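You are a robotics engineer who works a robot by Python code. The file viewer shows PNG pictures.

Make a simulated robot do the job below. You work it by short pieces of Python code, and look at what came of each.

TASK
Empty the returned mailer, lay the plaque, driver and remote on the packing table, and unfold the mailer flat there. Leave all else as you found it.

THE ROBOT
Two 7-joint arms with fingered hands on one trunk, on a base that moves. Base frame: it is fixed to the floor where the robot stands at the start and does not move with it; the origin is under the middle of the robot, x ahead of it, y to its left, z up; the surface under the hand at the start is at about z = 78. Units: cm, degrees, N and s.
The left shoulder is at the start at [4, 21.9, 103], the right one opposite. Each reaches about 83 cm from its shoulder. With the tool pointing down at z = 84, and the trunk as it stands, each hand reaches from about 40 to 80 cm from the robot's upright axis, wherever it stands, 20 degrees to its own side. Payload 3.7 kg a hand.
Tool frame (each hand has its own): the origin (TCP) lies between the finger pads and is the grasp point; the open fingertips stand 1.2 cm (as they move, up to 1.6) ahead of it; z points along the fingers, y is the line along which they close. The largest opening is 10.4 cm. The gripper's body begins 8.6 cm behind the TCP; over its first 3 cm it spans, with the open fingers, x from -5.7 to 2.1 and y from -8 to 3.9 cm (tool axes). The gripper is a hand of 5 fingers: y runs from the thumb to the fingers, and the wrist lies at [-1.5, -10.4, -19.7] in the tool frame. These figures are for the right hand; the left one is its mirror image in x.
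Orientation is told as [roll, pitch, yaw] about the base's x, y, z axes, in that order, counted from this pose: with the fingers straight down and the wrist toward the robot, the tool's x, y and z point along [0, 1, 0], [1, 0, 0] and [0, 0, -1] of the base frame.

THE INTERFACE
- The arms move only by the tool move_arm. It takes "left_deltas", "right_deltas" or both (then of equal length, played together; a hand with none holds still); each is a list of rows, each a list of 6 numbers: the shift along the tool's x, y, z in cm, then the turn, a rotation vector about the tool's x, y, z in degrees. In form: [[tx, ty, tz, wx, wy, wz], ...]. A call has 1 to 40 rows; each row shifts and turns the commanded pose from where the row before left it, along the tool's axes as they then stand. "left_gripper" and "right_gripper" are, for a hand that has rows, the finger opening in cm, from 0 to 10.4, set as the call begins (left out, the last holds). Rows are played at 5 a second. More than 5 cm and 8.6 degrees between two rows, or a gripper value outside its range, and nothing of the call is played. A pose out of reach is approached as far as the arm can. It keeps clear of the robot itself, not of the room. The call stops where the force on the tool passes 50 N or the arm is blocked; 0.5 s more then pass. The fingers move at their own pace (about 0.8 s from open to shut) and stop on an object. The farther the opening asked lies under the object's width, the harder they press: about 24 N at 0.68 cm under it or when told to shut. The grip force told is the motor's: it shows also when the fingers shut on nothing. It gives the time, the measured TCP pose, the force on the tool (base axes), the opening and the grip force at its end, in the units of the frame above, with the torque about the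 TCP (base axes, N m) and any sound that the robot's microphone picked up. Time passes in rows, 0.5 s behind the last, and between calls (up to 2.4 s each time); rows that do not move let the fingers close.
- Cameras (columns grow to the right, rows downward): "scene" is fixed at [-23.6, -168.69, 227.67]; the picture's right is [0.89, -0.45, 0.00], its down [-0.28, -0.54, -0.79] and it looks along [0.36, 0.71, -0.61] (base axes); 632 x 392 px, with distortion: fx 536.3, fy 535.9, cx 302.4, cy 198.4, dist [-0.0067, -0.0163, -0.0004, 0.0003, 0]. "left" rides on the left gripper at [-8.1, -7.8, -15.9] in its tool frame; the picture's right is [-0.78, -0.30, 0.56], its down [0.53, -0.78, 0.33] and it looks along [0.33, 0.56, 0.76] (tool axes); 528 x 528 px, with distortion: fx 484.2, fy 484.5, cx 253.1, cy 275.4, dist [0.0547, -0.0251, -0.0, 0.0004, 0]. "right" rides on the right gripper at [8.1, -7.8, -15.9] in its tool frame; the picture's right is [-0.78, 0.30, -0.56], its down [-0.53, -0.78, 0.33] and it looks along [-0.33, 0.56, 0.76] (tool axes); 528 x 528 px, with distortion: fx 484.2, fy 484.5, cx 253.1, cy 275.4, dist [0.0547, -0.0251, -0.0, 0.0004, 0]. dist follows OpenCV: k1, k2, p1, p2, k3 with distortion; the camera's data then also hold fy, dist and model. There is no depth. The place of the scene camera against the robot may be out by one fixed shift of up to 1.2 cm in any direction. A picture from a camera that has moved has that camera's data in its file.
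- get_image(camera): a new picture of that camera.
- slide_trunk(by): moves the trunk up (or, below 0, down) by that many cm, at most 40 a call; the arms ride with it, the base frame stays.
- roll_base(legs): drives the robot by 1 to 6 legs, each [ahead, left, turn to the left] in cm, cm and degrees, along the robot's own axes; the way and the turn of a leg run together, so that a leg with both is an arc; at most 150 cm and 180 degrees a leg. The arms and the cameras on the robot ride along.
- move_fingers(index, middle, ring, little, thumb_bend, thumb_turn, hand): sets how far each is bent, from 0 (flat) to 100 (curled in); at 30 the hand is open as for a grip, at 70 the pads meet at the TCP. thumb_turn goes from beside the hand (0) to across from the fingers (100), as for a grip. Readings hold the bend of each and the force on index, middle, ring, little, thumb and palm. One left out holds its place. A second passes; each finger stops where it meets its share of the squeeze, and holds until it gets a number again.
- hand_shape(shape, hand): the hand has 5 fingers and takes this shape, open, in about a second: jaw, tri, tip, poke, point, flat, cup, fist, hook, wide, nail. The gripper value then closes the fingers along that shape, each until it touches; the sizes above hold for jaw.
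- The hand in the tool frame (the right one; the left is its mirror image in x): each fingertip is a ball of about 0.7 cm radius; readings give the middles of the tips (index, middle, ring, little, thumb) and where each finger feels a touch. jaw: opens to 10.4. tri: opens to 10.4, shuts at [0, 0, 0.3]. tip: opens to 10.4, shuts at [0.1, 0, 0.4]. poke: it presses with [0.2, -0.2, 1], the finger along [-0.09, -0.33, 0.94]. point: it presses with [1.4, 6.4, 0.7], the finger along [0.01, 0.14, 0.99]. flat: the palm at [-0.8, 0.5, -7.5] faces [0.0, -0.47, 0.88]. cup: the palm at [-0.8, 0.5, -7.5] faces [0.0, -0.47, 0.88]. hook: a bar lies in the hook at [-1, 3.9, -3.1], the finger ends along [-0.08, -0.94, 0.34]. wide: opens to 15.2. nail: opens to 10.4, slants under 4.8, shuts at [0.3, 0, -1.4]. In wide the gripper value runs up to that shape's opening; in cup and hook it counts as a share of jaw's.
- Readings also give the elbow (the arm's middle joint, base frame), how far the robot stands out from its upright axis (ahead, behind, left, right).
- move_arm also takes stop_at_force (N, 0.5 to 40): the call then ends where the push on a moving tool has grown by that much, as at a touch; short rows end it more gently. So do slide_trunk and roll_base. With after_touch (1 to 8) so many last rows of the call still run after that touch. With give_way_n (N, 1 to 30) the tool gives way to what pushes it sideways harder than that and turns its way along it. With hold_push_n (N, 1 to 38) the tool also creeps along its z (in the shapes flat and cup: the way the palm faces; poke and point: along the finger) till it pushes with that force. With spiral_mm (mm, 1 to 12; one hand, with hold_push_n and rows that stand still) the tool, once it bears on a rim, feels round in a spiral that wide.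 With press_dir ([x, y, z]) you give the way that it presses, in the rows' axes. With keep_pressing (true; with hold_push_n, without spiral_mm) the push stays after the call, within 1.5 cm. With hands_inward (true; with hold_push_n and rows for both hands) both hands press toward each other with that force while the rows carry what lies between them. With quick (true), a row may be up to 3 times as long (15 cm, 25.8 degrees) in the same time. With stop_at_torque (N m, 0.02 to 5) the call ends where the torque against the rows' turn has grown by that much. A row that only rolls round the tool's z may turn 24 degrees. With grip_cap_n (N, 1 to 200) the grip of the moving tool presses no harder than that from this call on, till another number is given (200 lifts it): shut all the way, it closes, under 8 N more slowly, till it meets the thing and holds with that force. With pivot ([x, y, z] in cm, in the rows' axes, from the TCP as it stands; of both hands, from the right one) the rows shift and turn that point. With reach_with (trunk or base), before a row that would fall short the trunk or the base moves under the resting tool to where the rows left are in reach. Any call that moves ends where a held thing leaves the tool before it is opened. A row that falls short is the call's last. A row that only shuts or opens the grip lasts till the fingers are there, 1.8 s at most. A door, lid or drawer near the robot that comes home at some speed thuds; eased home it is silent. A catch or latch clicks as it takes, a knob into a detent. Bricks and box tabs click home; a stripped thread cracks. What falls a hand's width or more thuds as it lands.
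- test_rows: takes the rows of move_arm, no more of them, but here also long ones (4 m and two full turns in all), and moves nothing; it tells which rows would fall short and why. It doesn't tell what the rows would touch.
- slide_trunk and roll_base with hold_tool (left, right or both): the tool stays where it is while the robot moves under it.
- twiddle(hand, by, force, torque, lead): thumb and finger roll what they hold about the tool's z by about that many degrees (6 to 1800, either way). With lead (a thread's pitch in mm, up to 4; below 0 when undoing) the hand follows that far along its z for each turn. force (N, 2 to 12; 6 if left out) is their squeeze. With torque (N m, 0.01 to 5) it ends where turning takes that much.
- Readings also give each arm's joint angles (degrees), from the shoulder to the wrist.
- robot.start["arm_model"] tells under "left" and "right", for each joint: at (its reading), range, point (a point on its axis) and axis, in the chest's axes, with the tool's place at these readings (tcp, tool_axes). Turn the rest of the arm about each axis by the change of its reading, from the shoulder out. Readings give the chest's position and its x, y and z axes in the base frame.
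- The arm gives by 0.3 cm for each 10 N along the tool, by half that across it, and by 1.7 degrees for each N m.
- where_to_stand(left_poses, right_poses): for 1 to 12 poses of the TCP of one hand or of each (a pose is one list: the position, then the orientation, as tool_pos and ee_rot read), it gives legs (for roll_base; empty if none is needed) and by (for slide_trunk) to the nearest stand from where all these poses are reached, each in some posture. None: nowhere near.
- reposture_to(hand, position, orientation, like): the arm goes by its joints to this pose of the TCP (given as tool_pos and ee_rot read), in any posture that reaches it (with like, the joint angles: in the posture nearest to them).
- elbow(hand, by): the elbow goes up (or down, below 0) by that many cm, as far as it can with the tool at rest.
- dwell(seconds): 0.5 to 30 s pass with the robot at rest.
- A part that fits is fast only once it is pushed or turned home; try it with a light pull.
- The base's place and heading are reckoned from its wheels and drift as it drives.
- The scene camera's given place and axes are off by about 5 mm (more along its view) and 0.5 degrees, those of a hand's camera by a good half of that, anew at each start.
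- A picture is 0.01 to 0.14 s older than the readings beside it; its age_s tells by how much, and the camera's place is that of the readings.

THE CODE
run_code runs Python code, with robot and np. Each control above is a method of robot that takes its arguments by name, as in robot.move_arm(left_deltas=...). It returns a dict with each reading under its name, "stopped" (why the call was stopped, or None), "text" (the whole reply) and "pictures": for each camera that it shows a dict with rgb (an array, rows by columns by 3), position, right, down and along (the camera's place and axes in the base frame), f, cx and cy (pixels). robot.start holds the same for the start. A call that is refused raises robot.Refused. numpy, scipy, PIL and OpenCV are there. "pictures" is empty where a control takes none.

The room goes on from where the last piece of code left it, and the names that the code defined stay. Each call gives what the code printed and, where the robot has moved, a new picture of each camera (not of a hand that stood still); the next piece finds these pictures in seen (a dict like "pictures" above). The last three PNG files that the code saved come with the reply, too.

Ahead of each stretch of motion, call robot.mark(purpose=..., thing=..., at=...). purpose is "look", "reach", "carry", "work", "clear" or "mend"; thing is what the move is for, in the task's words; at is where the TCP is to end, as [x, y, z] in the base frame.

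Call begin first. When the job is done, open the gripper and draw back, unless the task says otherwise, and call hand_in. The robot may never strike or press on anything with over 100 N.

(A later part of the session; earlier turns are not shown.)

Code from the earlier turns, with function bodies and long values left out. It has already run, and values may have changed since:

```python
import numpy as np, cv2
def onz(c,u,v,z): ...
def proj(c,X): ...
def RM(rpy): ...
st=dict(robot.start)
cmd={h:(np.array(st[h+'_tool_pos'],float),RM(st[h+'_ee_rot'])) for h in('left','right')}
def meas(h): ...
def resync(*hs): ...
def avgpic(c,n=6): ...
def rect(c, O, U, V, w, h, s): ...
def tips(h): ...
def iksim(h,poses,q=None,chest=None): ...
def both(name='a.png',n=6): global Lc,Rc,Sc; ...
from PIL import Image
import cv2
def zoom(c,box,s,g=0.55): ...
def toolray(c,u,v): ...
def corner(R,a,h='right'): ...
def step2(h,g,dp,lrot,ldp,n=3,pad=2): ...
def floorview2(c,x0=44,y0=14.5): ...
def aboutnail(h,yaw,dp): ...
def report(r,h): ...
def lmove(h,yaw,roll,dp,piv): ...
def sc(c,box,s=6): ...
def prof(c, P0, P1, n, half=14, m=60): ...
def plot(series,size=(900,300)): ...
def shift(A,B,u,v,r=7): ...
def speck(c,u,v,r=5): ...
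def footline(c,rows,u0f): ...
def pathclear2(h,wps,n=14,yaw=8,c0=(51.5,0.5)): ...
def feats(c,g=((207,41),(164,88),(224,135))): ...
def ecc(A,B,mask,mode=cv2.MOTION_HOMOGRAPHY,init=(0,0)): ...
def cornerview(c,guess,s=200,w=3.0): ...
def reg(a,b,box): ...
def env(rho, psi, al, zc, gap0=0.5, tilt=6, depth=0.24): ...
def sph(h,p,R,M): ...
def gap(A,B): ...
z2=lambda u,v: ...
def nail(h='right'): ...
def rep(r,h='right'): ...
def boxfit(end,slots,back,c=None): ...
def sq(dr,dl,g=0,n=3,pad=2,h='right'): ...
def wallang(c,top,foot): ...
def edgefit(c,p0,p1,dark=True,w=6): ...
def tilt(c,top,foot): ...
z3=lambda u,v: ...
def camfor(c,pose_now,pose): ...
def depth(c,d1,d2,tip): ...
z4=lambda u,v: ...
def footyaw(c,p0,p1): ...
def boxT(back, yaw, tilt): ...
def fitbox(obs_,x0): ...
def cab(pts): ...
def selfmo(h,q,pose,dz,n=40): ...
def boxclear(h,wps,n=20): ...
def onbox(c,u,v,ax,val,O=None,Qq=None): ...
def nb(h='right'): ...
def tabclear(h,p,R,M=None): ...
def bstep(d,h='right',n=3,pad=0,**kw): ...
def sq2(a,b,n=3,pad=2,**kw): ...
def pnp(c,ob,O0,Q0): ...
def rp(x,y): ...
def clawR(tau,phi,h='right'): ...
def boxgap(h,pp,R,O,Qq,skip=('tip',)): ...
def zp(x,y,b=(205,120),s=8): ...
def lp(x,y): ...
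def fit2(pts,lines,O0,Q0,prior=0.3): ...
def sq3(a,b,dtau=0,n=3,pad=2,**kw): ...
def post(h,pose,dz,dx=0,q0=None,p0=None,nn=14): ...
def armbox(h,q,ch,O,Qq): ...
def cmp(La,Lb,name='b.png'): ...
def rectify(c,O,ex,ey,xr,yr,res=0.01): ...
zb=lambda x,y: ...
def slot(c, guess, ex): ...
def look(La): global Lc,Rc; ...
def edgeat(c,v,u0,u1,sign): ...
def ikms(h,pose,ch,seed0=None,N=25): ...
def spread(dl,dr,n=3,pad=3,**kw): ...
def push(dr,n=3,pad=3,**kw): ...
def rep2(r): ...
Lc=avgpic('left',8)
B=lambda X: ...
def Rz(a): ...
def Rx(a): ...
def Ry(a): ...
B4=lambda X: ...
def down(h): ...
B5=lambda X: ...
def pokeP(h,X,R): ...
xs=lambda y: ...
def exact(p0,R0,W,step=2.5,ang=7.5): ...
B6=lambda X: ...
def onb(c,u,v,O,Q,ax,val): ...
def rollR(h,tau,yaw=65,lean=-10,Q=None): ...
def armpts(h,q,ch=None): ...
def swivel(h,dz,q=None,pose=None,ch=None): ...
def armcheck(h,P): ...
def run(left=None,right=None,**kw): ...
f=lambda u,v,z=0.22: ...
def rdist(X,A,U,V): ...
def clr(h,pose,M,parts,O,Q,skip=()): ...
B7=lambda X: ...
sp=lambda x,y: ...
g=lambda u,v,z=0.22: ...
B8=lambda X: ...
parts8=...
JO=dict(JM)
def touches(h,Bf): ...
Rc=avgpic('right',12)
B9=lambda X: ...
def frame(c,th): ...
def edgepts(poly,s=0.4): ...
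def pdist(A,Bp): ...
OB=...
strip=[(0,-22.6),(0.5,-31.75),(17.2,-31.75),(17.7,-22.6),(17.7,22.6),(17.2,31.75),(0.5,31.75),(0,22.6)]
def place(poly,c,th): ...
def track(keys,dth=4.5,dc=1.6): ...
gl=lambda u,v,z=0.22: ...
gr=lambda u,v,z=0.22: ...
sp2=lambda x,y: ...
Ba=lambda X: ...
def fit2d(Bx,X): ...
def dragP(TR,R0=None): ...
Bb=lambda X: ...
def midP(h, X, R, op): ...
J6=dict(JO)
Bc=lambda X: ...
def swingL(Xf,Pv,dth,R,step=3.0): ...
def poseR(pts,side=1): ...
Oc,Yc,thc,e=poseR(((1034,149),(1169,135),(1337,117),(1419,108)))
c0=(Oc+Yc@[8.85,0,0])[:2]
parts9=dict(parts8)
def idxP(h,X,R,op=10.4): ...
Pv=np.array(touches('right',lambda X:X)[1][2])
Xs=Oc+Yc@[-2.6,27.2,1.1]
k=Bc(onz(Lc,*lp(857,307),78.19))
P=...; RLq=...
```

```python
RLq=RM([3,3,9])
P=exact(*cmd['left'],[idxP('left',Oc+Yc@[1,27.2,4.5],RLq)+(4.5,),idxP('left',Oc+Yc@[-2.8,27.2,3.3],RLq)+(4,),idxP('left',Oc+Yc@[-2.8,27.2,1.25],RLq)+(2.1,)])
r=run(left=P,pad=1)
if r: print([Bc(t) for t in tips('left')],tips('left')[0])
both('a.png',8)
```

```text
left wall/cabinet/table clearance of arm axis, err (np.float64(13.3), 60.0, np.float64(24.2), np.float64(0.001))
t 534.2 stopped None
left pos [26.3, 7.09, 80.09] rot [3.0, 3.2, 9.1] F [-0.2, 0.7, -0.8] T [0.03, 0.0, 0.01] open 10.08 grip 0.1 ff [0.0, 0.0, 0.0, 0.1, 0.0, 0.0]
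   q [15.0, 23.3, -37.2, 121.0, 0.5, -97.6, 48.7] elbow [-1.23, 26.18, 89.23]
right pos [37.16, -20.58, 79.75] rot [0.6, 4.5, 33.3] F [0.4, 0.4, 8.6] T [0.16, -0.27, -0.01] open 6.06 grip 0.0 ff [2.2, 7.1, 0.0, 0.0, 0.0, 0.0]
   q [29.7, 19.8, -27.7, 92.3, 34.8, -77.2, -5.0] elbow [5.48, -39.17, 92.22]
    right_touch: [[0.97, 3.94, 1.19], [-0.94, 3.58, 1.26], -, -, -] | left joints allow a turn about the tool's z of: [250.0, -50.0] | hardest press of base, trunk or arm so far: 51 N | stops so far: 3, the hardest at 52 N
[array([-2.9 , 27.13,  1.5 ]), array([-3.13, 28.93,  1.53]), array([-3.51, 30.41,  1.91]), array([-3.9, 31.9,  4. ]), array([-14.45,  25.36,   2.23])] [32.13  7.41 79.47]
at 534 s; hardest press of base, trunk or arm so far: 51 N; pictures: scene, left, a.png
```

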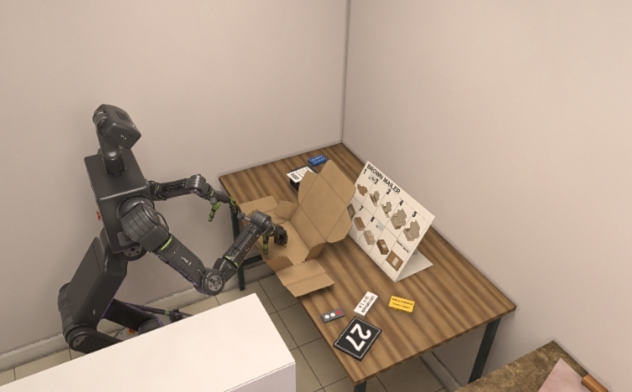

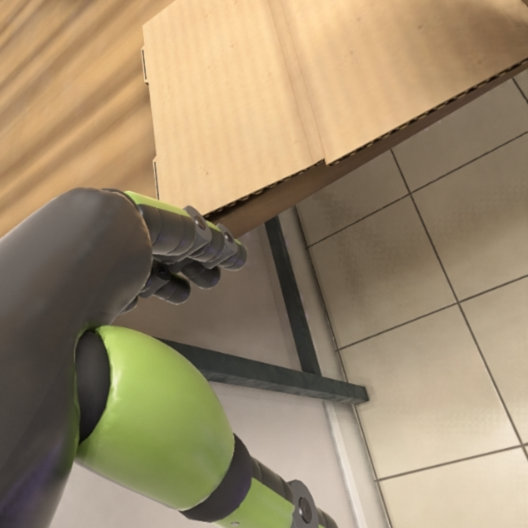

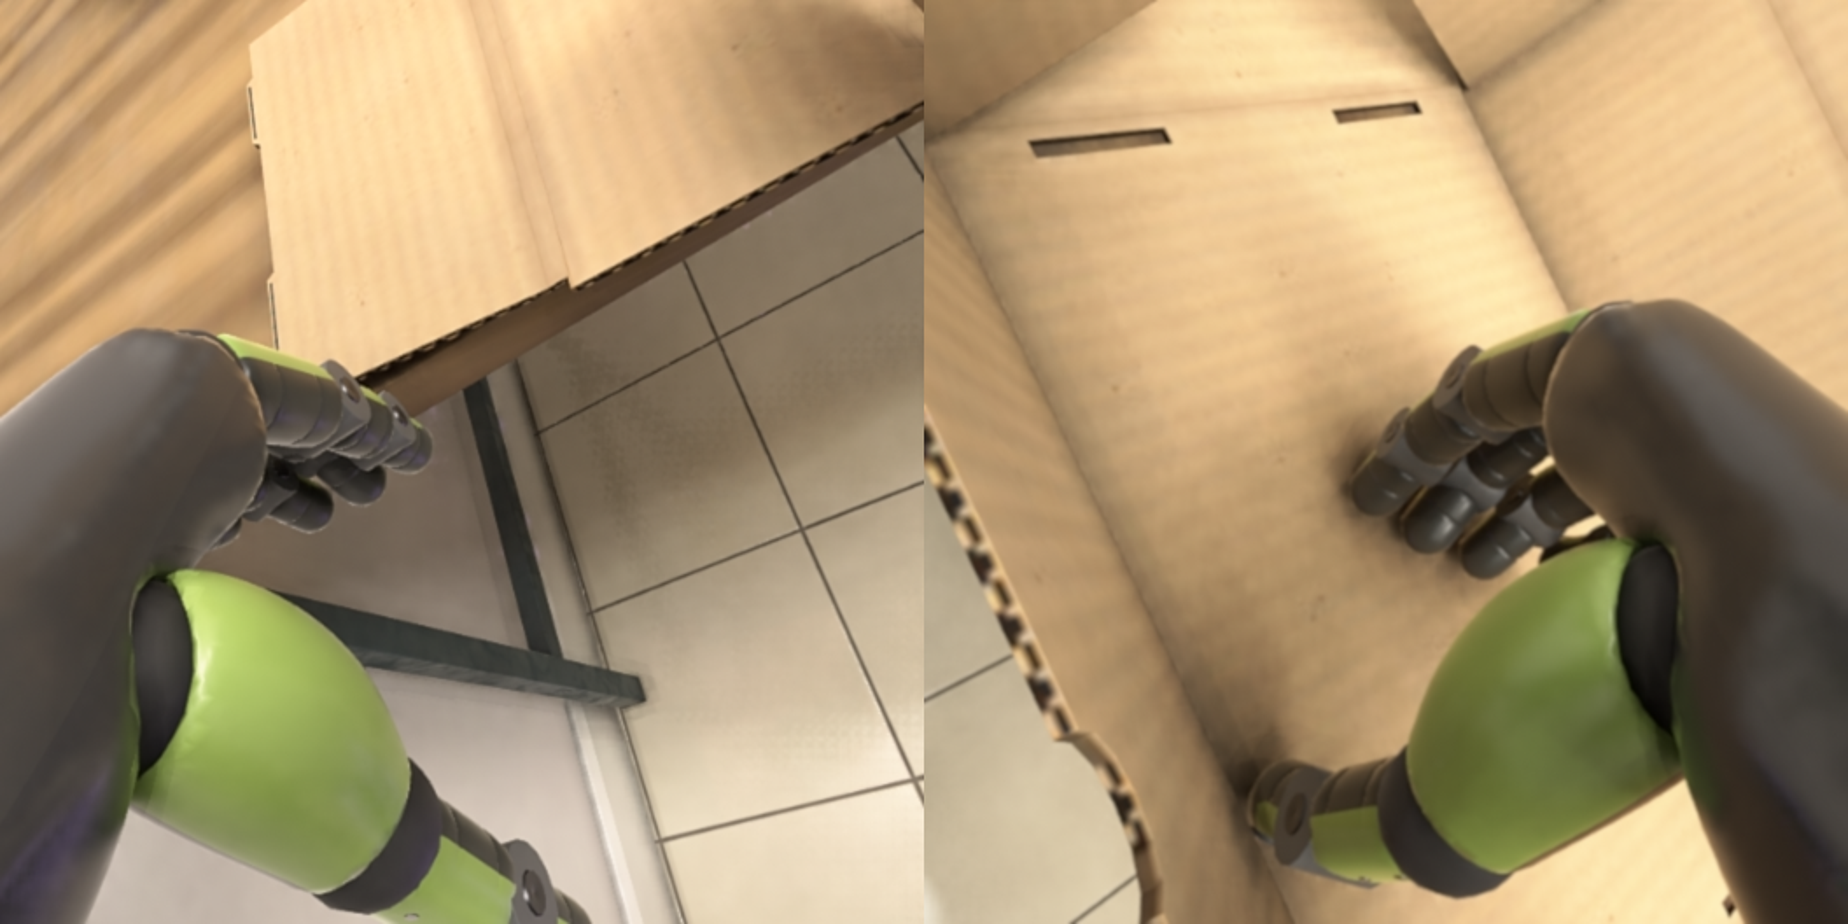

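```python
resync('left');t0=tips('left')[0]
robot.mark(purpose='carry',thing='mailer, turned so that its lid has room on the table',at=(cmd['left'][0]+[4.6,0.3,-0.5]).round(1).tolist())
P=exact(*cmd['left'],[(cmd['left'][0]+[1.0,0.1,-0.52],None,1.2),(cmd['left'][0]+[4.6,0.3,-0.55],None,1.0)])
r=run(left=P,pad=1);print(tips('left')[0]-[0,0,77.97],touches('left',Bc))
both('a.png',8)
```

```text
left wall/cabinet/table clearance of arm axis, err (np.float64(13.6), 60.1, np.float64(25.6), np.float64(0.001))
t 535.8 stopped None
left pos [30.93, 7.36, 79.46] rot [3.0, 3.1, 9.2] F [-1.3, 0.0, 0.3] T [-0.02, -0.01, 0.01] open 10.24 grip 0.0 ff [0.4, 0.0, 0.0, 0.1, 0.0, 0.0]
   q [20.1, 21.3, -35.7, 111.6, 2.9, -93.3, 46.0] elbow [1.1, 24.9, 89.84]
right pos [37.19, -20.76, 79.71] rot [0.4, 4.6, 33.2] F [1.3, 0.5, 7.7] T [0.14, -0.35, -0.02] open 6.15 grip 0.0 ff [0.4, 8.2, 0.0, 0.0, 0.0, 0.0]
   q [29.7, 19.9, -27.7, 92.4, 34.5, -77.2, -4.9] elbow [5.13, -39.63, 92.06]
    left_touch: [[-1.08, 6.27, 0.21], -, -, -, -] | right_touch: [[0.96, 3.84, 1.2], [-1.0, 3.79, 1.13], -, -, -] | left joints allow a turn about the tool's z of: [230.0, -60.0] | hardest press of base, trunk or arm so far: 51 N | stops so far: 3, the hardest at 52 N
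[36.66  7.56  0.8 ] [(0, 0.4, [2.24, 27.25, 0.89])]
at 536 s; hardest press of base, trunk or arm so far: 51 N; pictures: scene, left, a.png
```

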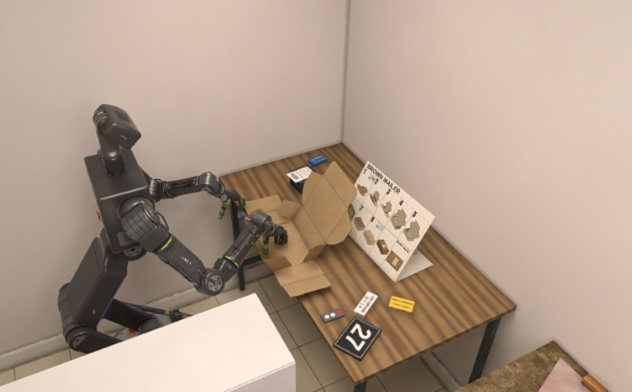

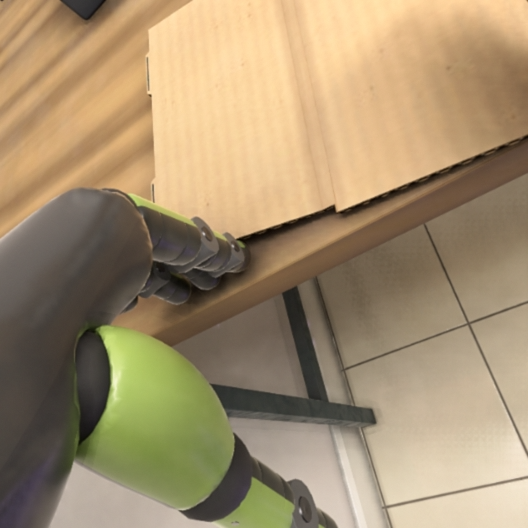

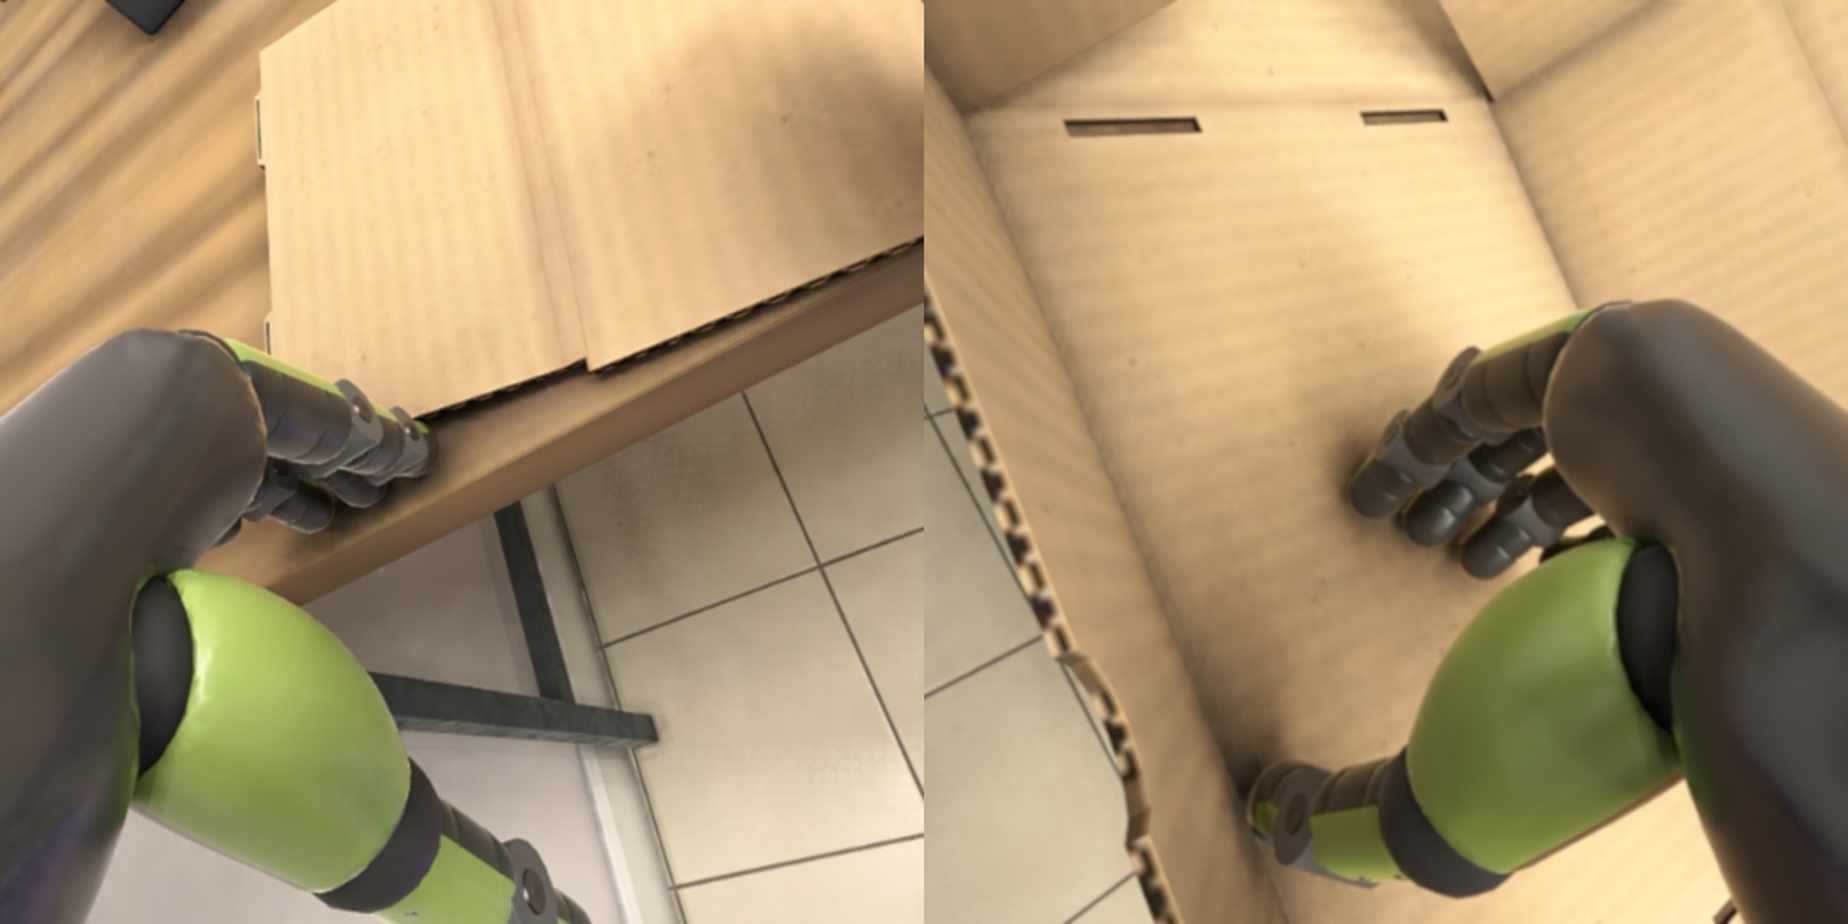

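```python
Oc,Yc,thc,e=poseR(((1066,128),(1199,125),(1363,119),(1446,116)));c0=(Oc+Yc@[8.85,0,0])[:2];print(c0,thc,e,touches('left',Bc))
Pv=np.array(touches('right',lambda X:X)[1][2]);Pv[2]=77.97
def arcL(dth,yaw1,step=3.0,dz=0):
    p,R=meas('left');t=np.array(st['left_fingertips'][0]);X=p+R@t;n=int(np.ceil(abs(dth)/step));out=[]
    for i in range(1,n+1):
        Xi=Pv+Rz(dth*i/n)@(X-Pv)+[0,0,dz*i/n];Ri=Rz(yaw1*i/n)@R;out.append((Xi-Ri@t,Ri))
    return out
resync('left');P=arcL(-33-thc,-12)
robot.mark(purpose='carry',thing='mailer, turned so that its lid has room on the table',at=P[-1][0].round(1).tolist())
r=run(left=P,pad=1);print(tips('left')[0]-[0,0,77.97],touches('left',lambda X:(X-[0,0,77.97]).round(2)))
both('a.png',8)
```

```text
[ 42.91 -20.38] -6.416575809097833 0.2704201339370087 [(0, 0.4, [0.15, 26.88, 0.89])]
left wall/cabinet/table clearance of arm axis, err (np.float64(14.5), 61.0, np.float64(21.4), np.float64(0.0))
t 538.3 stopped None
left pos [43.58, 7.57, 79.44] rot [3.1, 2.8, -2.7] F [-2.5, 1.7, 2.6] T [0.05, -0.15, 0.12] open 10.08 grip 0.0 ff [1.7, 3.0, 0.0, 0.1, 0.1, 0.0]
   q [37.3, 17.4, -35.4, 82.2, 15.2, -75.7, 28.4] elbow [9.28, 22.91, 93.96]
right pos [37.21, -20.71, 79.72] rot [0.4, 4.5, 33.1] F [2.3, -0.2, 8.9] T [0.18, -0.36, -0.04] open 6.1 grip 0.1 ff [3.7, 5.5, 0.0, 0.0, 0.0, 0.0]
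   q [29.7, 19.8, -27.7, 92.2, 34.5, -77.0, -4.9] elbow [5.55, -39.26, 92.16]
    left_touch: [[-1.04, 6.47, -0.08], [0.63, 6.11, 1.17], -, -, -] | right_touch: [[1.08, 4.0, 1.28], [-1.17, 3.61, 1.17], -, -, -] | left joints allow a turn about the tool's z of: [90.0, -90.0] | hardest press of base, trunk or arm so far: 51 N | stops so far: 3, the hardest at 52 N
[49.44  6.7   0.94] [(0, 1.7, [49.99, 6.22, 1.18]), (1, 3.0, [49.65, 7.98, 0.04])]
at 538 s; hardest press of base, trunk or arm so far: 51 N; pictures: scene, left, a.png
```

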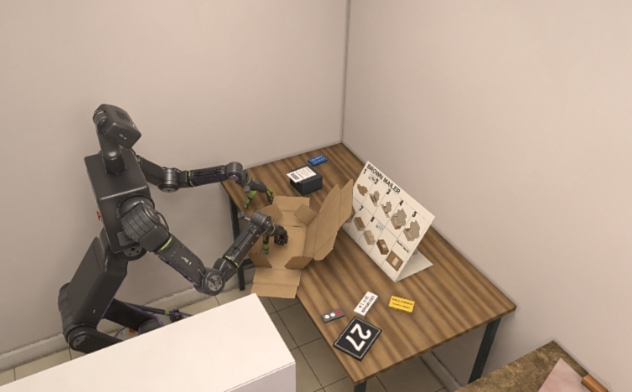

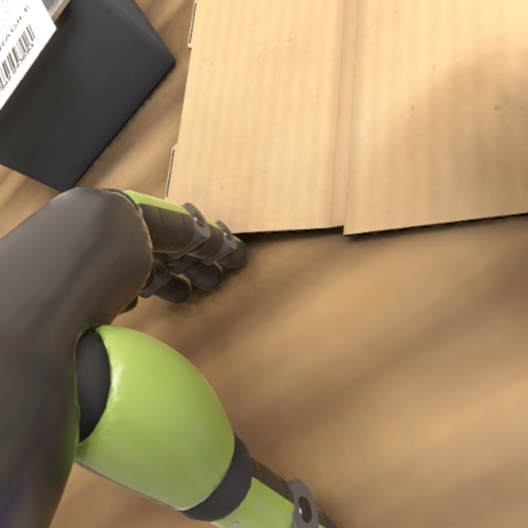

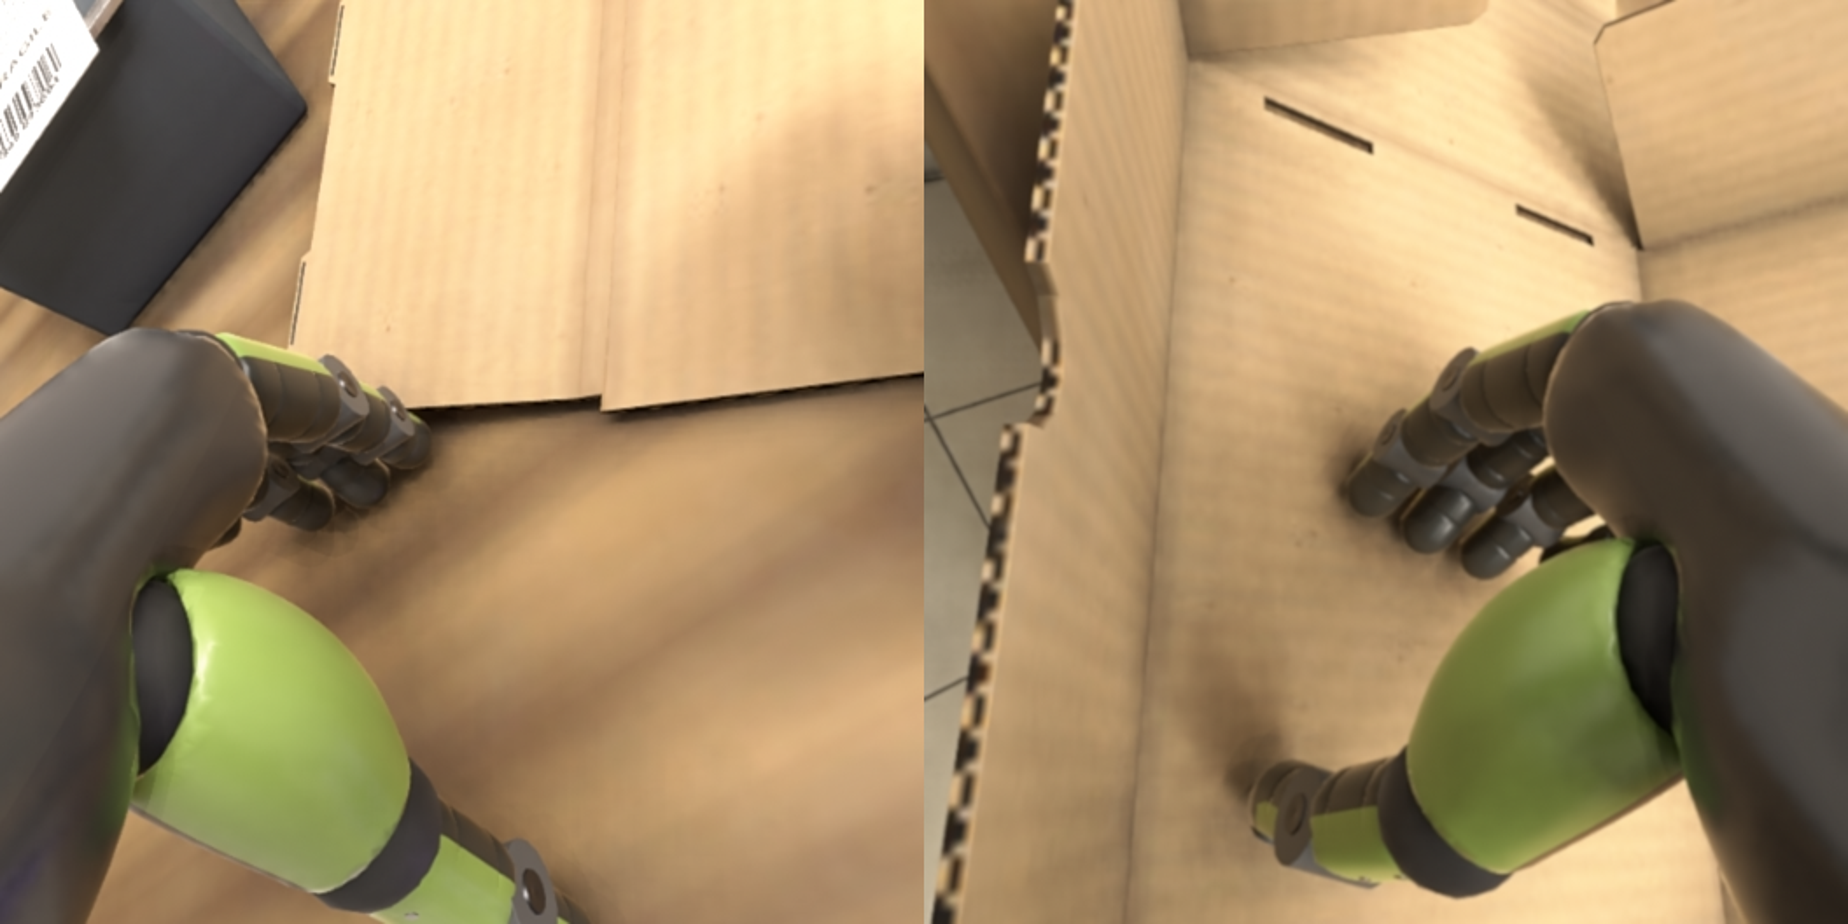

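```python
Oc,Yc,thc,e=poseR(((1266,103),(1372,149),(1517,209),(1592,241)));c0=(Oc+Yc@[8.85,0,0])[:2];print(c0,thc,e,touches('right',Bc),touches('left',Bc))
print('Lc flap',[Bc(onz(Lc,*lp(u,v),77.97+z)) for u,v,z in ((601,410,0.5),(922,372,0.25),(334,84,1.4),(302,256,1.4))],'printer',onz(Lc,*lp(306,112),77.97),onz(Lc,*lp(112,336),77.97))
Pv=np.array(touches('right',lambda X:X)[1][2]);Pv[2]=77.97
for th in (-35,-40,-45,-50,-55,-58):
    c=(Pv+Rz(th-thc)@(np.r_[c0,77.97]-Pv))[:2];print(th,c.round(1),{k:pdist(place(strip,c,th),v) for k,v in OB.items()})
Sc=avgpic('scene',8);Image.fromarray(np.asarray(rect(Sc,(110,45,78.1),(0,-1,0),(-1,0,0),140,105,9))).save('b.png')
print('card corner',onz(Sc,840/2.5,550/2.5,77.95))
```

```text
[ 42.45 -21.26] -32.79079981800424 0.18730795959214674 [(0, 3.7, [4.74, 1.62, 0.17]), (1, 5.5, [6.64, 0.35, 0.29])] [(0, 1.7, [0.3, 27.18, 1.18]), (1, 3.0, [-0.93, 28.48, 0.04])]
Lc flap [array([-0.28, 22.12,  0.5 ]), array([-0.34, 15.7 ,  0.25]), array([12.06, 31.88,  1.4 ]), array([ 5.91, 32.2 ,  1.4 ])] printer [64.86  5.65 77.97] [64.38 17.66 77.97]
-35 [ 42.4 -21.3] {'printer': 3.3, 'card': 10.3, 'goods': 9.1}
-40 [ 42.3 -21.5] {'printer': 3.6, 'card': 8.5, 'goods': 11.8}
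-45 [ 42.1 -21.6] {'printer': 3.7, 'card': 6.6, 'goods': 14.3}
-50 [ 41.9 -21.7] {'printer': 3.5, 'card': 4.5, 'goods': 16.6}
-55 [ 41.8 -21.8] {'printer': 3.1, 'card': 2.4, 'goods': 18.7}
-58 [ 41.7 -21.8] {'printer': 3.7, 'card': 1.0, 'goods': 19.9}
card corner [ 70.4  -15.83  77.95]
at 538 s; hardest press of base, trunk or arm so far: 51 N; pictures: b.png
```

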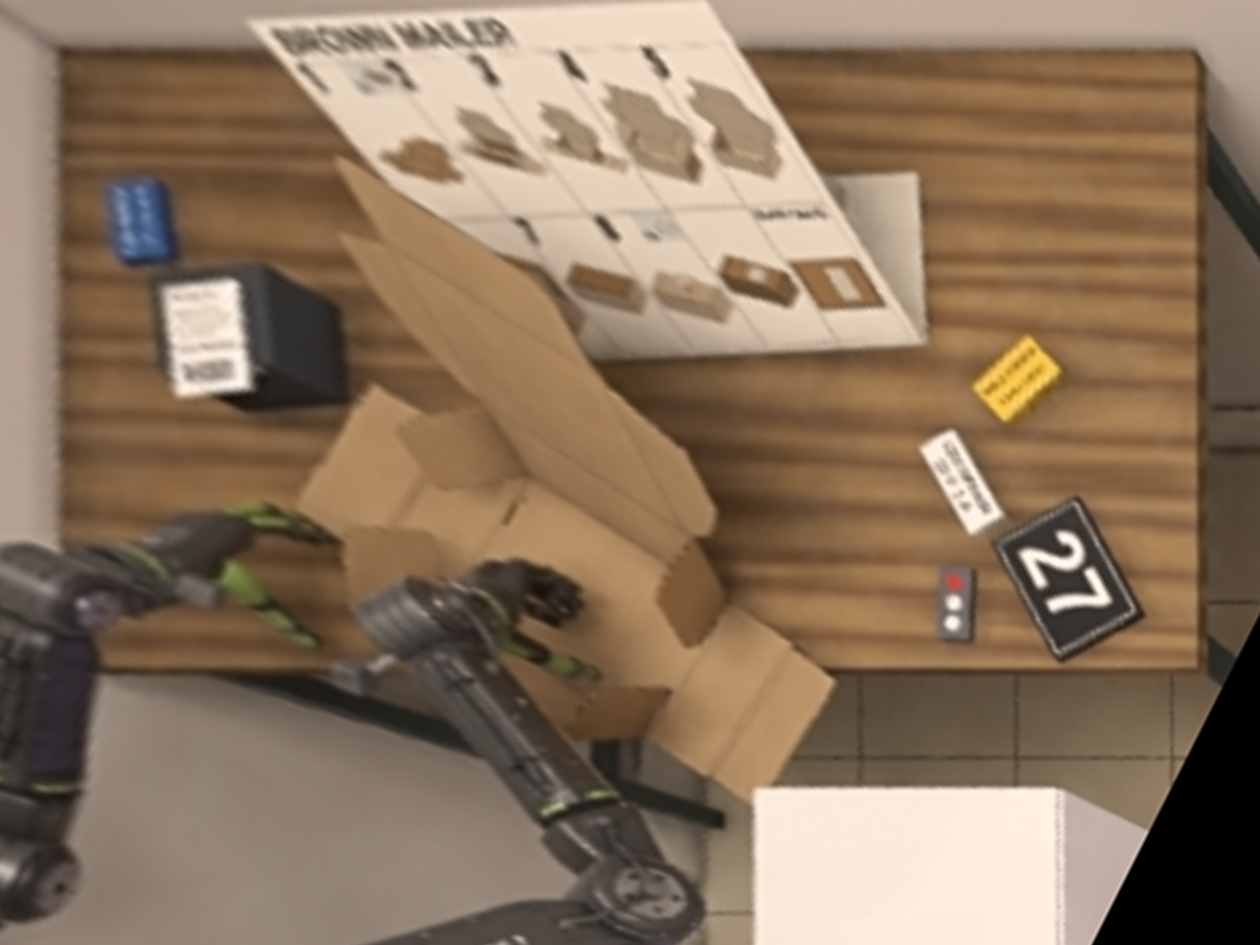

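```python
resync('left');P=arcL(-53-thc,-10,dz=0.1)
print(min(gap(sph('left',*p,JO),sph('right',*meas('right'),J6))[0] for p in P))
c=(Pv+Rz(-53-thc)@(np.r_[c0,77.97]-Pv))[:2];print(clr('left',P[-1],JO,parts9,*frame(c,-53)),clr('right',meas('right'),J6,parts9,*frame(c,-53)))
robot.mark(purpose='carry',thing='mailer, turned so that its lid has room on the table',at=P[-1][0].round(1).tolist())
r=run(left=P,pad=1);print(tips('left')[0]-[0,0,77.97],touches('left',lambda X:(X-[0,0,77.97]).round(2)))
both('a.png',8)
```

```text
(12.9, 'cam', 'iM')
(5.8, 'cam', 'earLF') (4.1, 'i', 'front')
left wall/cabinet/table clearance of arm axis, err (np.float64(17.3), 64.9, np.float64(21.1), np.float64(0.0))
t 540.4 stopped None
left pos [52.47, 3.84, 79.56] rot [3.0, 3.0, -12.6] F [-0.6, 1.5, 0.9] T [-0.03, -0.01, 0.06] open 10.05 grip 0.0 ff [1.1, 0.0, 0.0, 0.1, 0.0, 0.0]
   q [53.5, 6.2, -36.7, 48.2, 23.1, -60.3, 10.9] elbow [16.07, 16.57, 100.15]
right pos [37.2, -20.79, 79.71] rot [0.4, 4.5, 33.1] F [0.8, -1.5, 9.6] T [0.16, -0.34, -0.05] open 5.99 grip 0.1 ff [3.3, 6.2, 0.1, 0.0, 0.0, 0.0]
   q [29.6, 19.9, -27.6, 92.5, 34.5, -77.1, -4.8] elbow [5.27, -39.3, 92.19]
    left_touch: [[-1.08, 5.47, 0.04], -, -, -, -] | right_touch: [[1.02, 3.88, 1.21], [-1.06, 3.49, 1.24], -, -, -] | left joints allow a turn about the tool's z of: [30.0, -50.0] | hardest press of base, trunk or arm so far: 51 N | stops so far: 3, the hardest at 52 N
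[57.22  2.18  0.8 ] [(0, 1.1, [57.56, 1.6, 1.21])]
at 540 s; hardest press of base, trunk or arm so far: 51 N; pictures: scene, left, a.png
```

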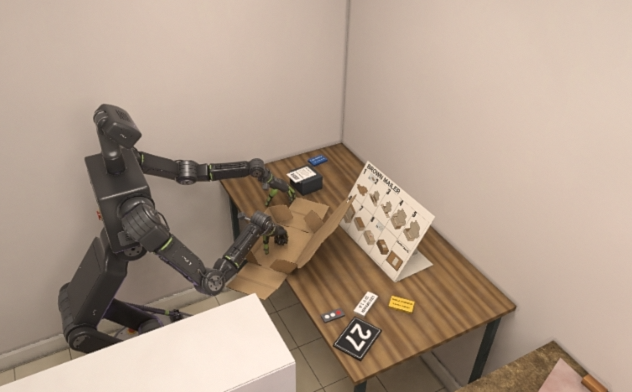

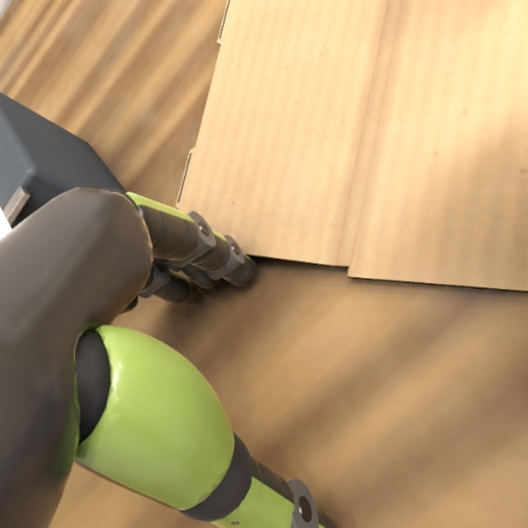

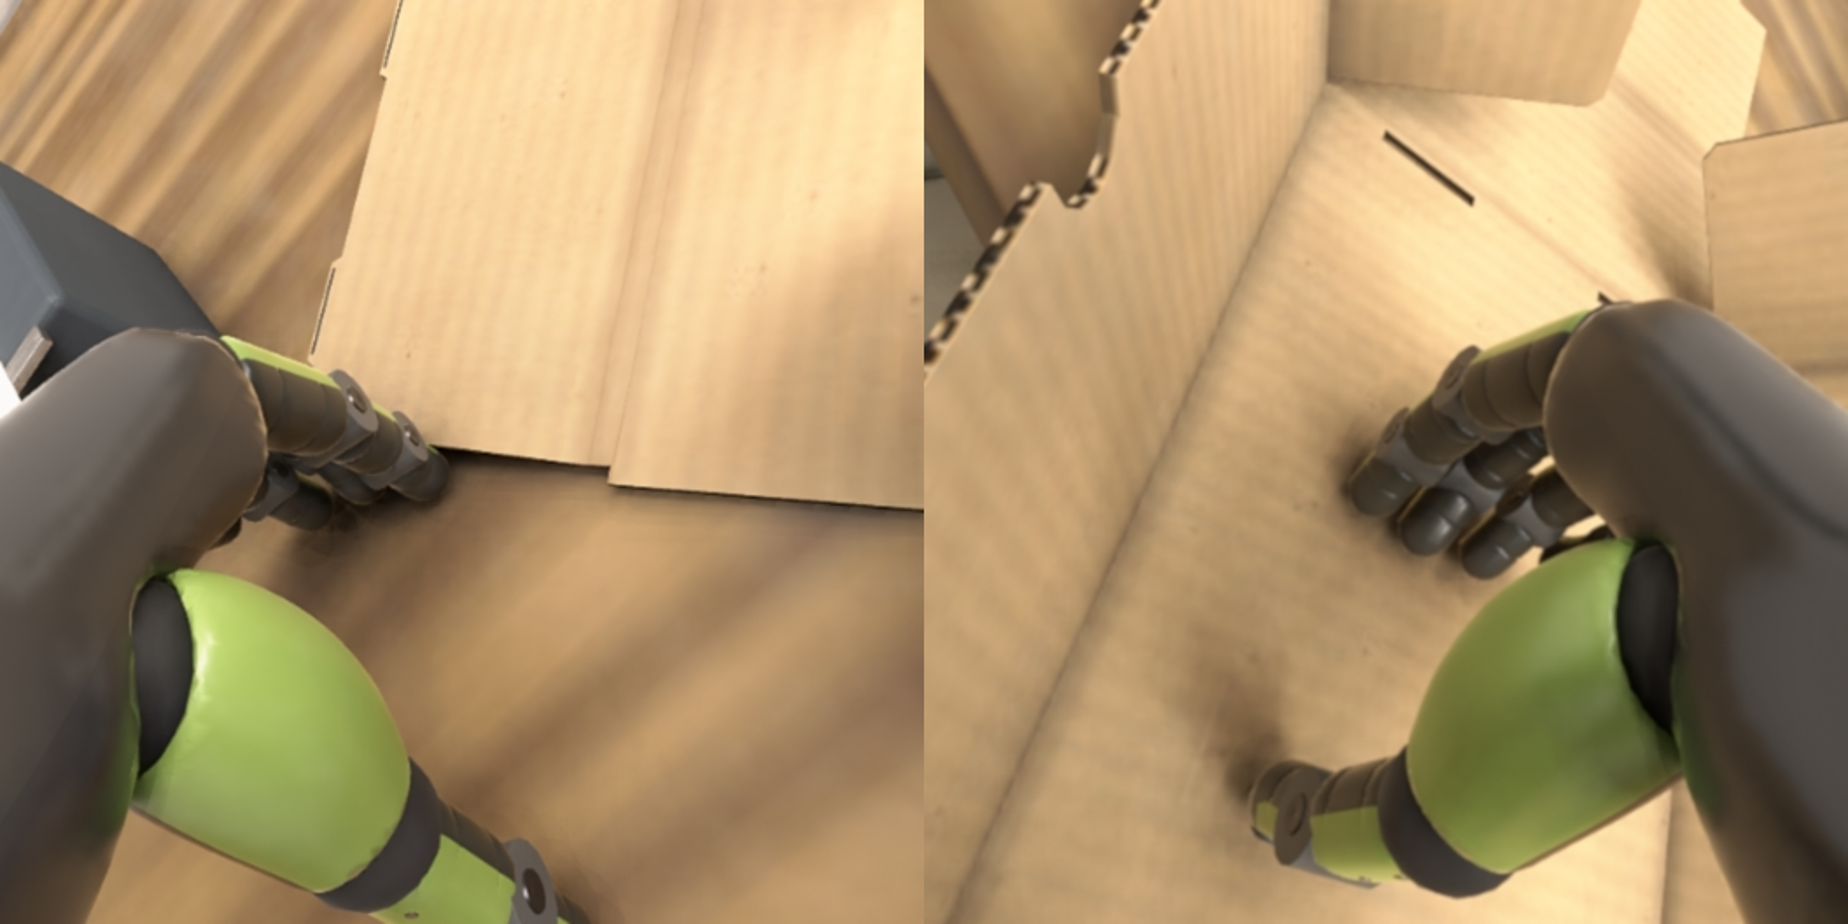

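```python
X=[onz(Rc,*rp(u,v),78.19) for u,v in ((1386,133),(1473,202),(1600,296),(1327,84),(955,915))]
Oc,Yc,thc,e=fit2d([(2.6,12.9),(6.05,12.9),(11.6,12.9),(0.1,13.2)],X[:4]);print(thc,e,Bc(X[4]),np.degrees(np.arctan2(-(X[3]-X[4])[0],(X[3]-X[4])[1])))
c0=(Oc+Yc@[8.85,0,0])[:2];print(c0,touches('right',Bc),[Bc(t) for t in tips('right')])
print('Lc flap',[Bc(onz(Lc,*lp(u,v),77.97+z)) for u,v,z in ((609,484,0.55),(922,509,0.3),(381,70,1.5),(333,264,1.5))],{k:pdist(place(strip,c0,thc),v) for k,v in OB.items()})
print('front top',[(z,Bc(onz(Rc,*rp(1035,187),77.97+z)),Bc(onz(Rc,*rp(1105,70),77.97+z))) for z in (7.5,8,8.5)])
im=zoom(Sc,(210,150,390,310),6,0.8)
def draw(im,c,box,s,O,Q,parts):
    for nm,(A,U,V) in parts.items():
        A,U,V=map(np.array,(A,U,V));pts=[proj(c,O+Q@x) for x in (A,A+U,A+U+V,A+V)]
        cv2.polylines(im,[np.array([((p[0]-box[0]+0.5)*s,(p[1]-box[1]+0.5)*s) for p in pts],np.int32)],True,(0,255,255),1)
draw(im,Sc,(210,150),6,Oc,Yc,parts9);Image.fromarray(im).save('b.png')
```

```text
-50.87268336955345 0.21291213540938436 [-0.04 -9.88  0.22] -51.34274055740414
[ 41.68 -21.68] [(0, 3.3, [4.7, 0.95, 0.24]), (1, 6.2, [6.73, 0.34, 0.22])] [array([5.2 , 0.92, 1.05]), array([6.78, 0.58, 1.09]), array([8.59, 0.55, 1.46]), array([10.08,  0.71,  2.57]), array([ 4.9 , -6.73,  1.68])]
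Lc flap [array([-0.23, 21.88,  0.55]), array([-0.25, 15.82,  0.3 ]), array([12.1 , 31.52,  1.5 ]), array([ 5.68, 31.57,  1.5 ])] {'printer': 3.6, 'card': 4.3, 'goods': 17.1}
front top [(7.5, array([-4.34, -0.79,  7.5 ]), array([-4.36,  1.71,  7.5 ])), (8, array([-4.29, -1.15,  8.  ]), array([-4.31,  1.24,  8.  ])), (8.5, array([-4.25, -1.5 ,  8.5 ]), array([-4.26,  0.77,  8.5 ]))]
Traceback (most recent call last):
  File "code354", line 11, in <module>
    draw(im,Sc,(210,150),6,Oc,Yc,parts9);Image.fromarray(im).save('b.png')
    ~~~~^^^^^^^^^^^^^^^^^^^^^^^^^^^^^^^^
  File "code354", line 10, in draw
    cv2.polylines(im,[np.array([((p[0]-box[0]+0.5)*s,(p[1]-box[1]+0.5)*s) for p in pts],np.int32)],True,(0,255,255),1)
                                                      ~^^^
IndexError: index 1 is out of bounds for axis 0 with size 1
at 540 s; hardest press of base, trunk or arm so far: 51 N; pictures: none, as the robot has not moved
```

```python
def draw(im,c,box,s,O,Q,parts):
    for nm,(A,U,V) in parts.items():
        A,U,V=map(np.array,(A,U,V));pts=[np.ravel(proj(c,O+Q@x)) for x in (A,A+U,A+U+V,A+V)]
        cv2.polylines(im,[np.array([((p[0]-box[0]+0.5)*s,(p[1]-box[1]+0.5)*s) for p in pts],np.int32)],True,(0,255,255),1)
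im=zoom(Sc,(210,150,390,310),6,0.8);draw(im,Sc,(210,150),6,Oc,Yc,parts9);Image.fromarray(im).save('b.png')
from scipy.optimize import minimize_scalar,minimize
def support(O,Q,far):
    pts=[]
    for x in (0,17.7):
        y=(35.2-O[0]-Q[0,0]*x)/Q[0,1];pts+=[(x,13.4),(x,max(-13.4,min(y,12)))]
    P=np.array(pts);A=np.vstack([np.ones(4),P.T]);com=np.array([14.7,0.]);w=np.full(4,0.0)
    tgt=np.r_[1-far,com-far*np.array([8.85,22.4])];w=np.clip(np.linalg.pinv(A)@tgt,0,None)
    return np.vstack([P,[(0,22.4),(17.7,22.4)]]),np.r_[w,far/2,far/2]
def trail(th,c,hb,pathH,far=0.0):
    O,Q=frame(c,th);H=(O+Q@[*hb,0])[:2];out=[]
    for Hn in pathH:
        P,w=support(O,Q,far);rel_=(P-hb)@Q[:2,:2].T;v=Hn-H
        f=lambda om:(w*np.linalg.norm(v+om*np.c_[-rel_[:,1],rel_[:,0]],axis=1)).sum()
        th+=np.degrees(minimize_scalar(f,bounds=(-0.3,0.3),method='bounded').x);H=Hn;Q=Rz(th);O=np.r_[H,77.97]-Q@[*hb,0];out.append((th,(O+Q@[8.85,0,0])[:2]))
    return out
for yh in (2,-2):
  hb=np.array([0.2,yh]);H0=(Oc+Yc@[*hb,0])[:2];Of,Qf=frame((42.8,-9.6),-80);H1=(Of+Qf@[*hb,0])[:2]
  for bul in (0,1.5,3):
    s=np.linspace(0,1,17)[1:];nrm=np.array([(H1-H0)[1],-(H1-H0)[0]])/np.linalg.norm(H1-H0);PH=H0+np.outer(s,H1-H0)+np.outer(4*s*(1-s)*bul,nrm)
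    for far in (0,0.12):
        o=trail(thc,c0,hb,PH,far);cl=[(pdist(place(strip,c,t),OB['printer']),pdist(place(strip,c,t),OB['card'])) for t,c in o[1::2]]
        print(yh,bul,far,'end',round(o[-1][0],1),o[-1][1].round(1),'min printer/card',np.min(cl,0),'min cx',round(min(c[0] for t,c in o),1))
print(H0,H1)
```

```text
2 0 0 end -80.3 [42.8 -9.6] min printer/card [1.5 1.3] min cx 41.7
2 0 0.12 end -77.5 [43.2 -9.6] min printer/card [0.7 2.5] min cx 41.8
2 1.5 0 end -75.8 [43.5 -9.6] min printer/card [0.1 0.6] min cx 42.1
2 1.5 0.12 end -74.1 [43.7 -9.6] min printer/card [-0.8  1.4] min cx 42.1
2 3 0 end -72.4 [44.  -9.6] min printer/card [-1.6 -0.6] min cx 42.3
2 3 0.12 end -71.2 [44.2 -9.6] min printer/card [-2.3 -0.1] min cx 42.4
-2 0 0 end -83.9 [42.2 -9.8] min printer/card [1.6 0. ] min cx 41.8
-2 0 0.12 end -81.8 [42.5 -9.7] min printer/card [1.2 1. ] min cx 41.8
-2 1.5 0 end -80.3 [42.8 -9.6] min printer/card [ 1.7 -0.1] min cx 42.1
-2 1.5 0.12 end -79.1 [42.9 -9.5] min printer/card [1.4 0.5] min cx 42.1
-2 3 0 end -77.5 [43.1 -9.4] min printer/card [ 0.8 -0.9] min cx 42.4
-2 3 0.12 end -76.7 [43.3 -9.4] min printer/card [ 0.3 -0.5] min cx 42.4
[ 34.67 -16.24] [39.33 -1.43]
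at 540 s; hardest press of base, trunk or arm so far: 51 N; pictures: b.png
```

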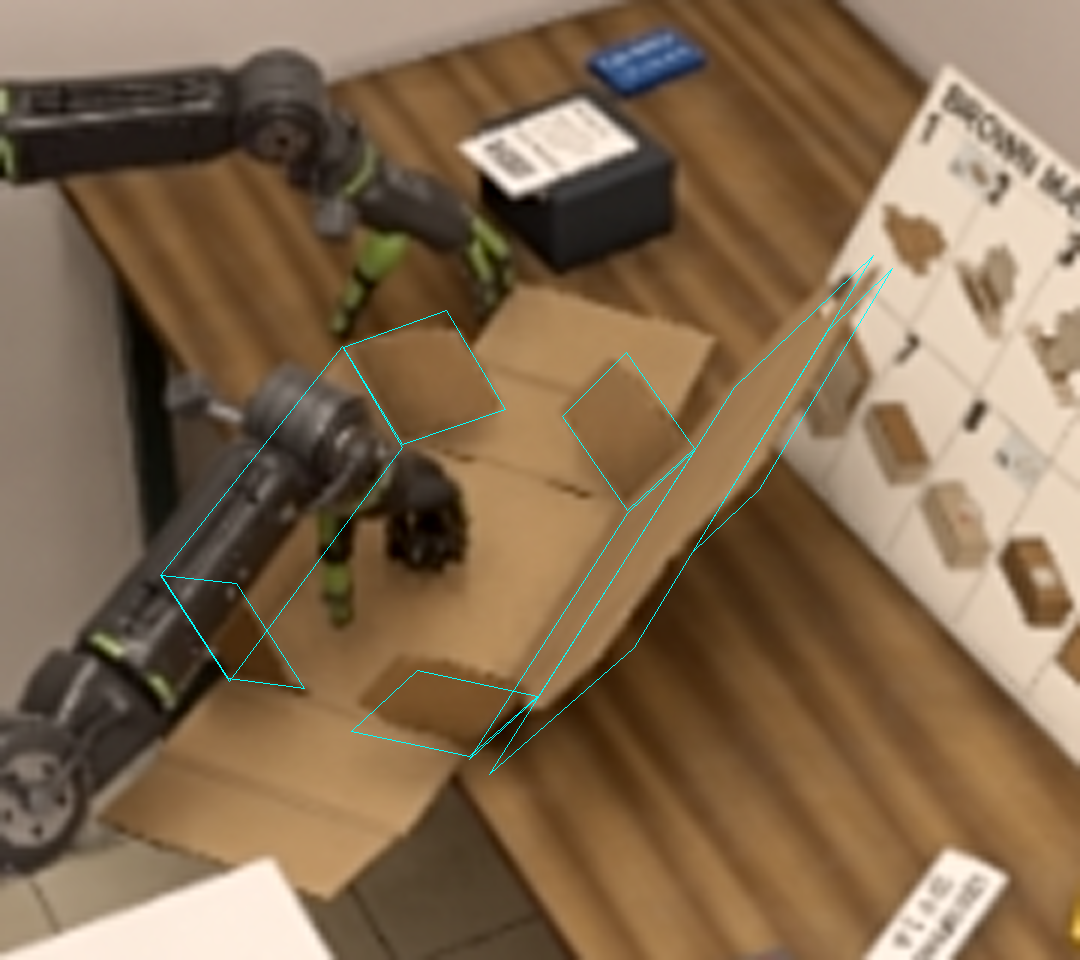

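```python
resync()
PL=exact(*cmd['left'],[(cmd['left'][0]+[-1.5,1.5,2],None,3),(np.array([48.5,9,87]),None,3.5),(np.array([47.,11,92.5]),RM([0,0,-15]),3.5)])
PR=exact(*cmd['right'],[(cmd['right'][0]+[0,0,1.2],None,1.2),(cmd['right'][0]+Yc@[-3.5,0.3,1.2],Rz(3)@cmd['right'][1],1.5)])
print(min(clr('left',p,JO,parts9,Oc,Yc) for p in PL))
robot.mark(purpose='reach',thing='front wall of the mailer, to pull it round',at=PR[-1][0].round(1).tolist())
r=run(left=PL,right=PR);resync();print([Bc(t) for t in tips('right')])
both('a.png',8)
```

```text
(8.1, 'cam', 'earLF')
left wall/cabinet/table clearance of arm axis, err (np.float64(13.7), 66.7, np.float64(23.1), np.float64(0.0))
right wall/cabinet/table clearance of arm axis, err (np.float64(63.9), 14.4, np.float64(23.5), np.float64(0.0))
t 542.2 stopped None
left pos [47.07, 11.24, 92.68] rot [0.1, 0.2, -15.2] F [0.3, -0.1, 0.3] T [0.0, -0.03, 0.01] open 10.09 grip 0.0 ff [0.0, 0.0, 0.0, 0.0, 0.1, 0.0]
   q [49.8, 23.8, -29.0, 84.1, 35.2, -82.2, 10.9] elbow [13.12, 26.25, 99.73]
right pos [35.15, -17.83, 80.61] rot [0.7, 5.4, 35.8] F [0.0, -0.4, 0.2] T [-0.01, 0.01, 0.06] open 6.07 grip 0.0 ff [0.0, 0.0, 0.0, 0.0, 0.0, 0.1]
   q [29.2, 18.3, -30.0, 96.7, 33.5, -80.7, -2.6] elbow [4.81, -38.35, 91.91]
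    left joints allow a turn about the tool's z of: [80.0, -120.0] | right joints allow a turn about the tool's z of: [100.0, -110.0] | hardest press of base, trunk or arm so far: 51 N | stops so far: 3, the hardest at 52 N
[array([1.41, 1.05, 1.96]), array([3.09, 1.  , 1.87]), array([4.83, 0.97, 2.29]), array([6.33, 1.22, 3.38]), array([ 1.49, -6.47,  2.64])]
at 542 s; hardest press of base, trunk or arm so far: 51 N; pictures: scene, right, left, a.png
```

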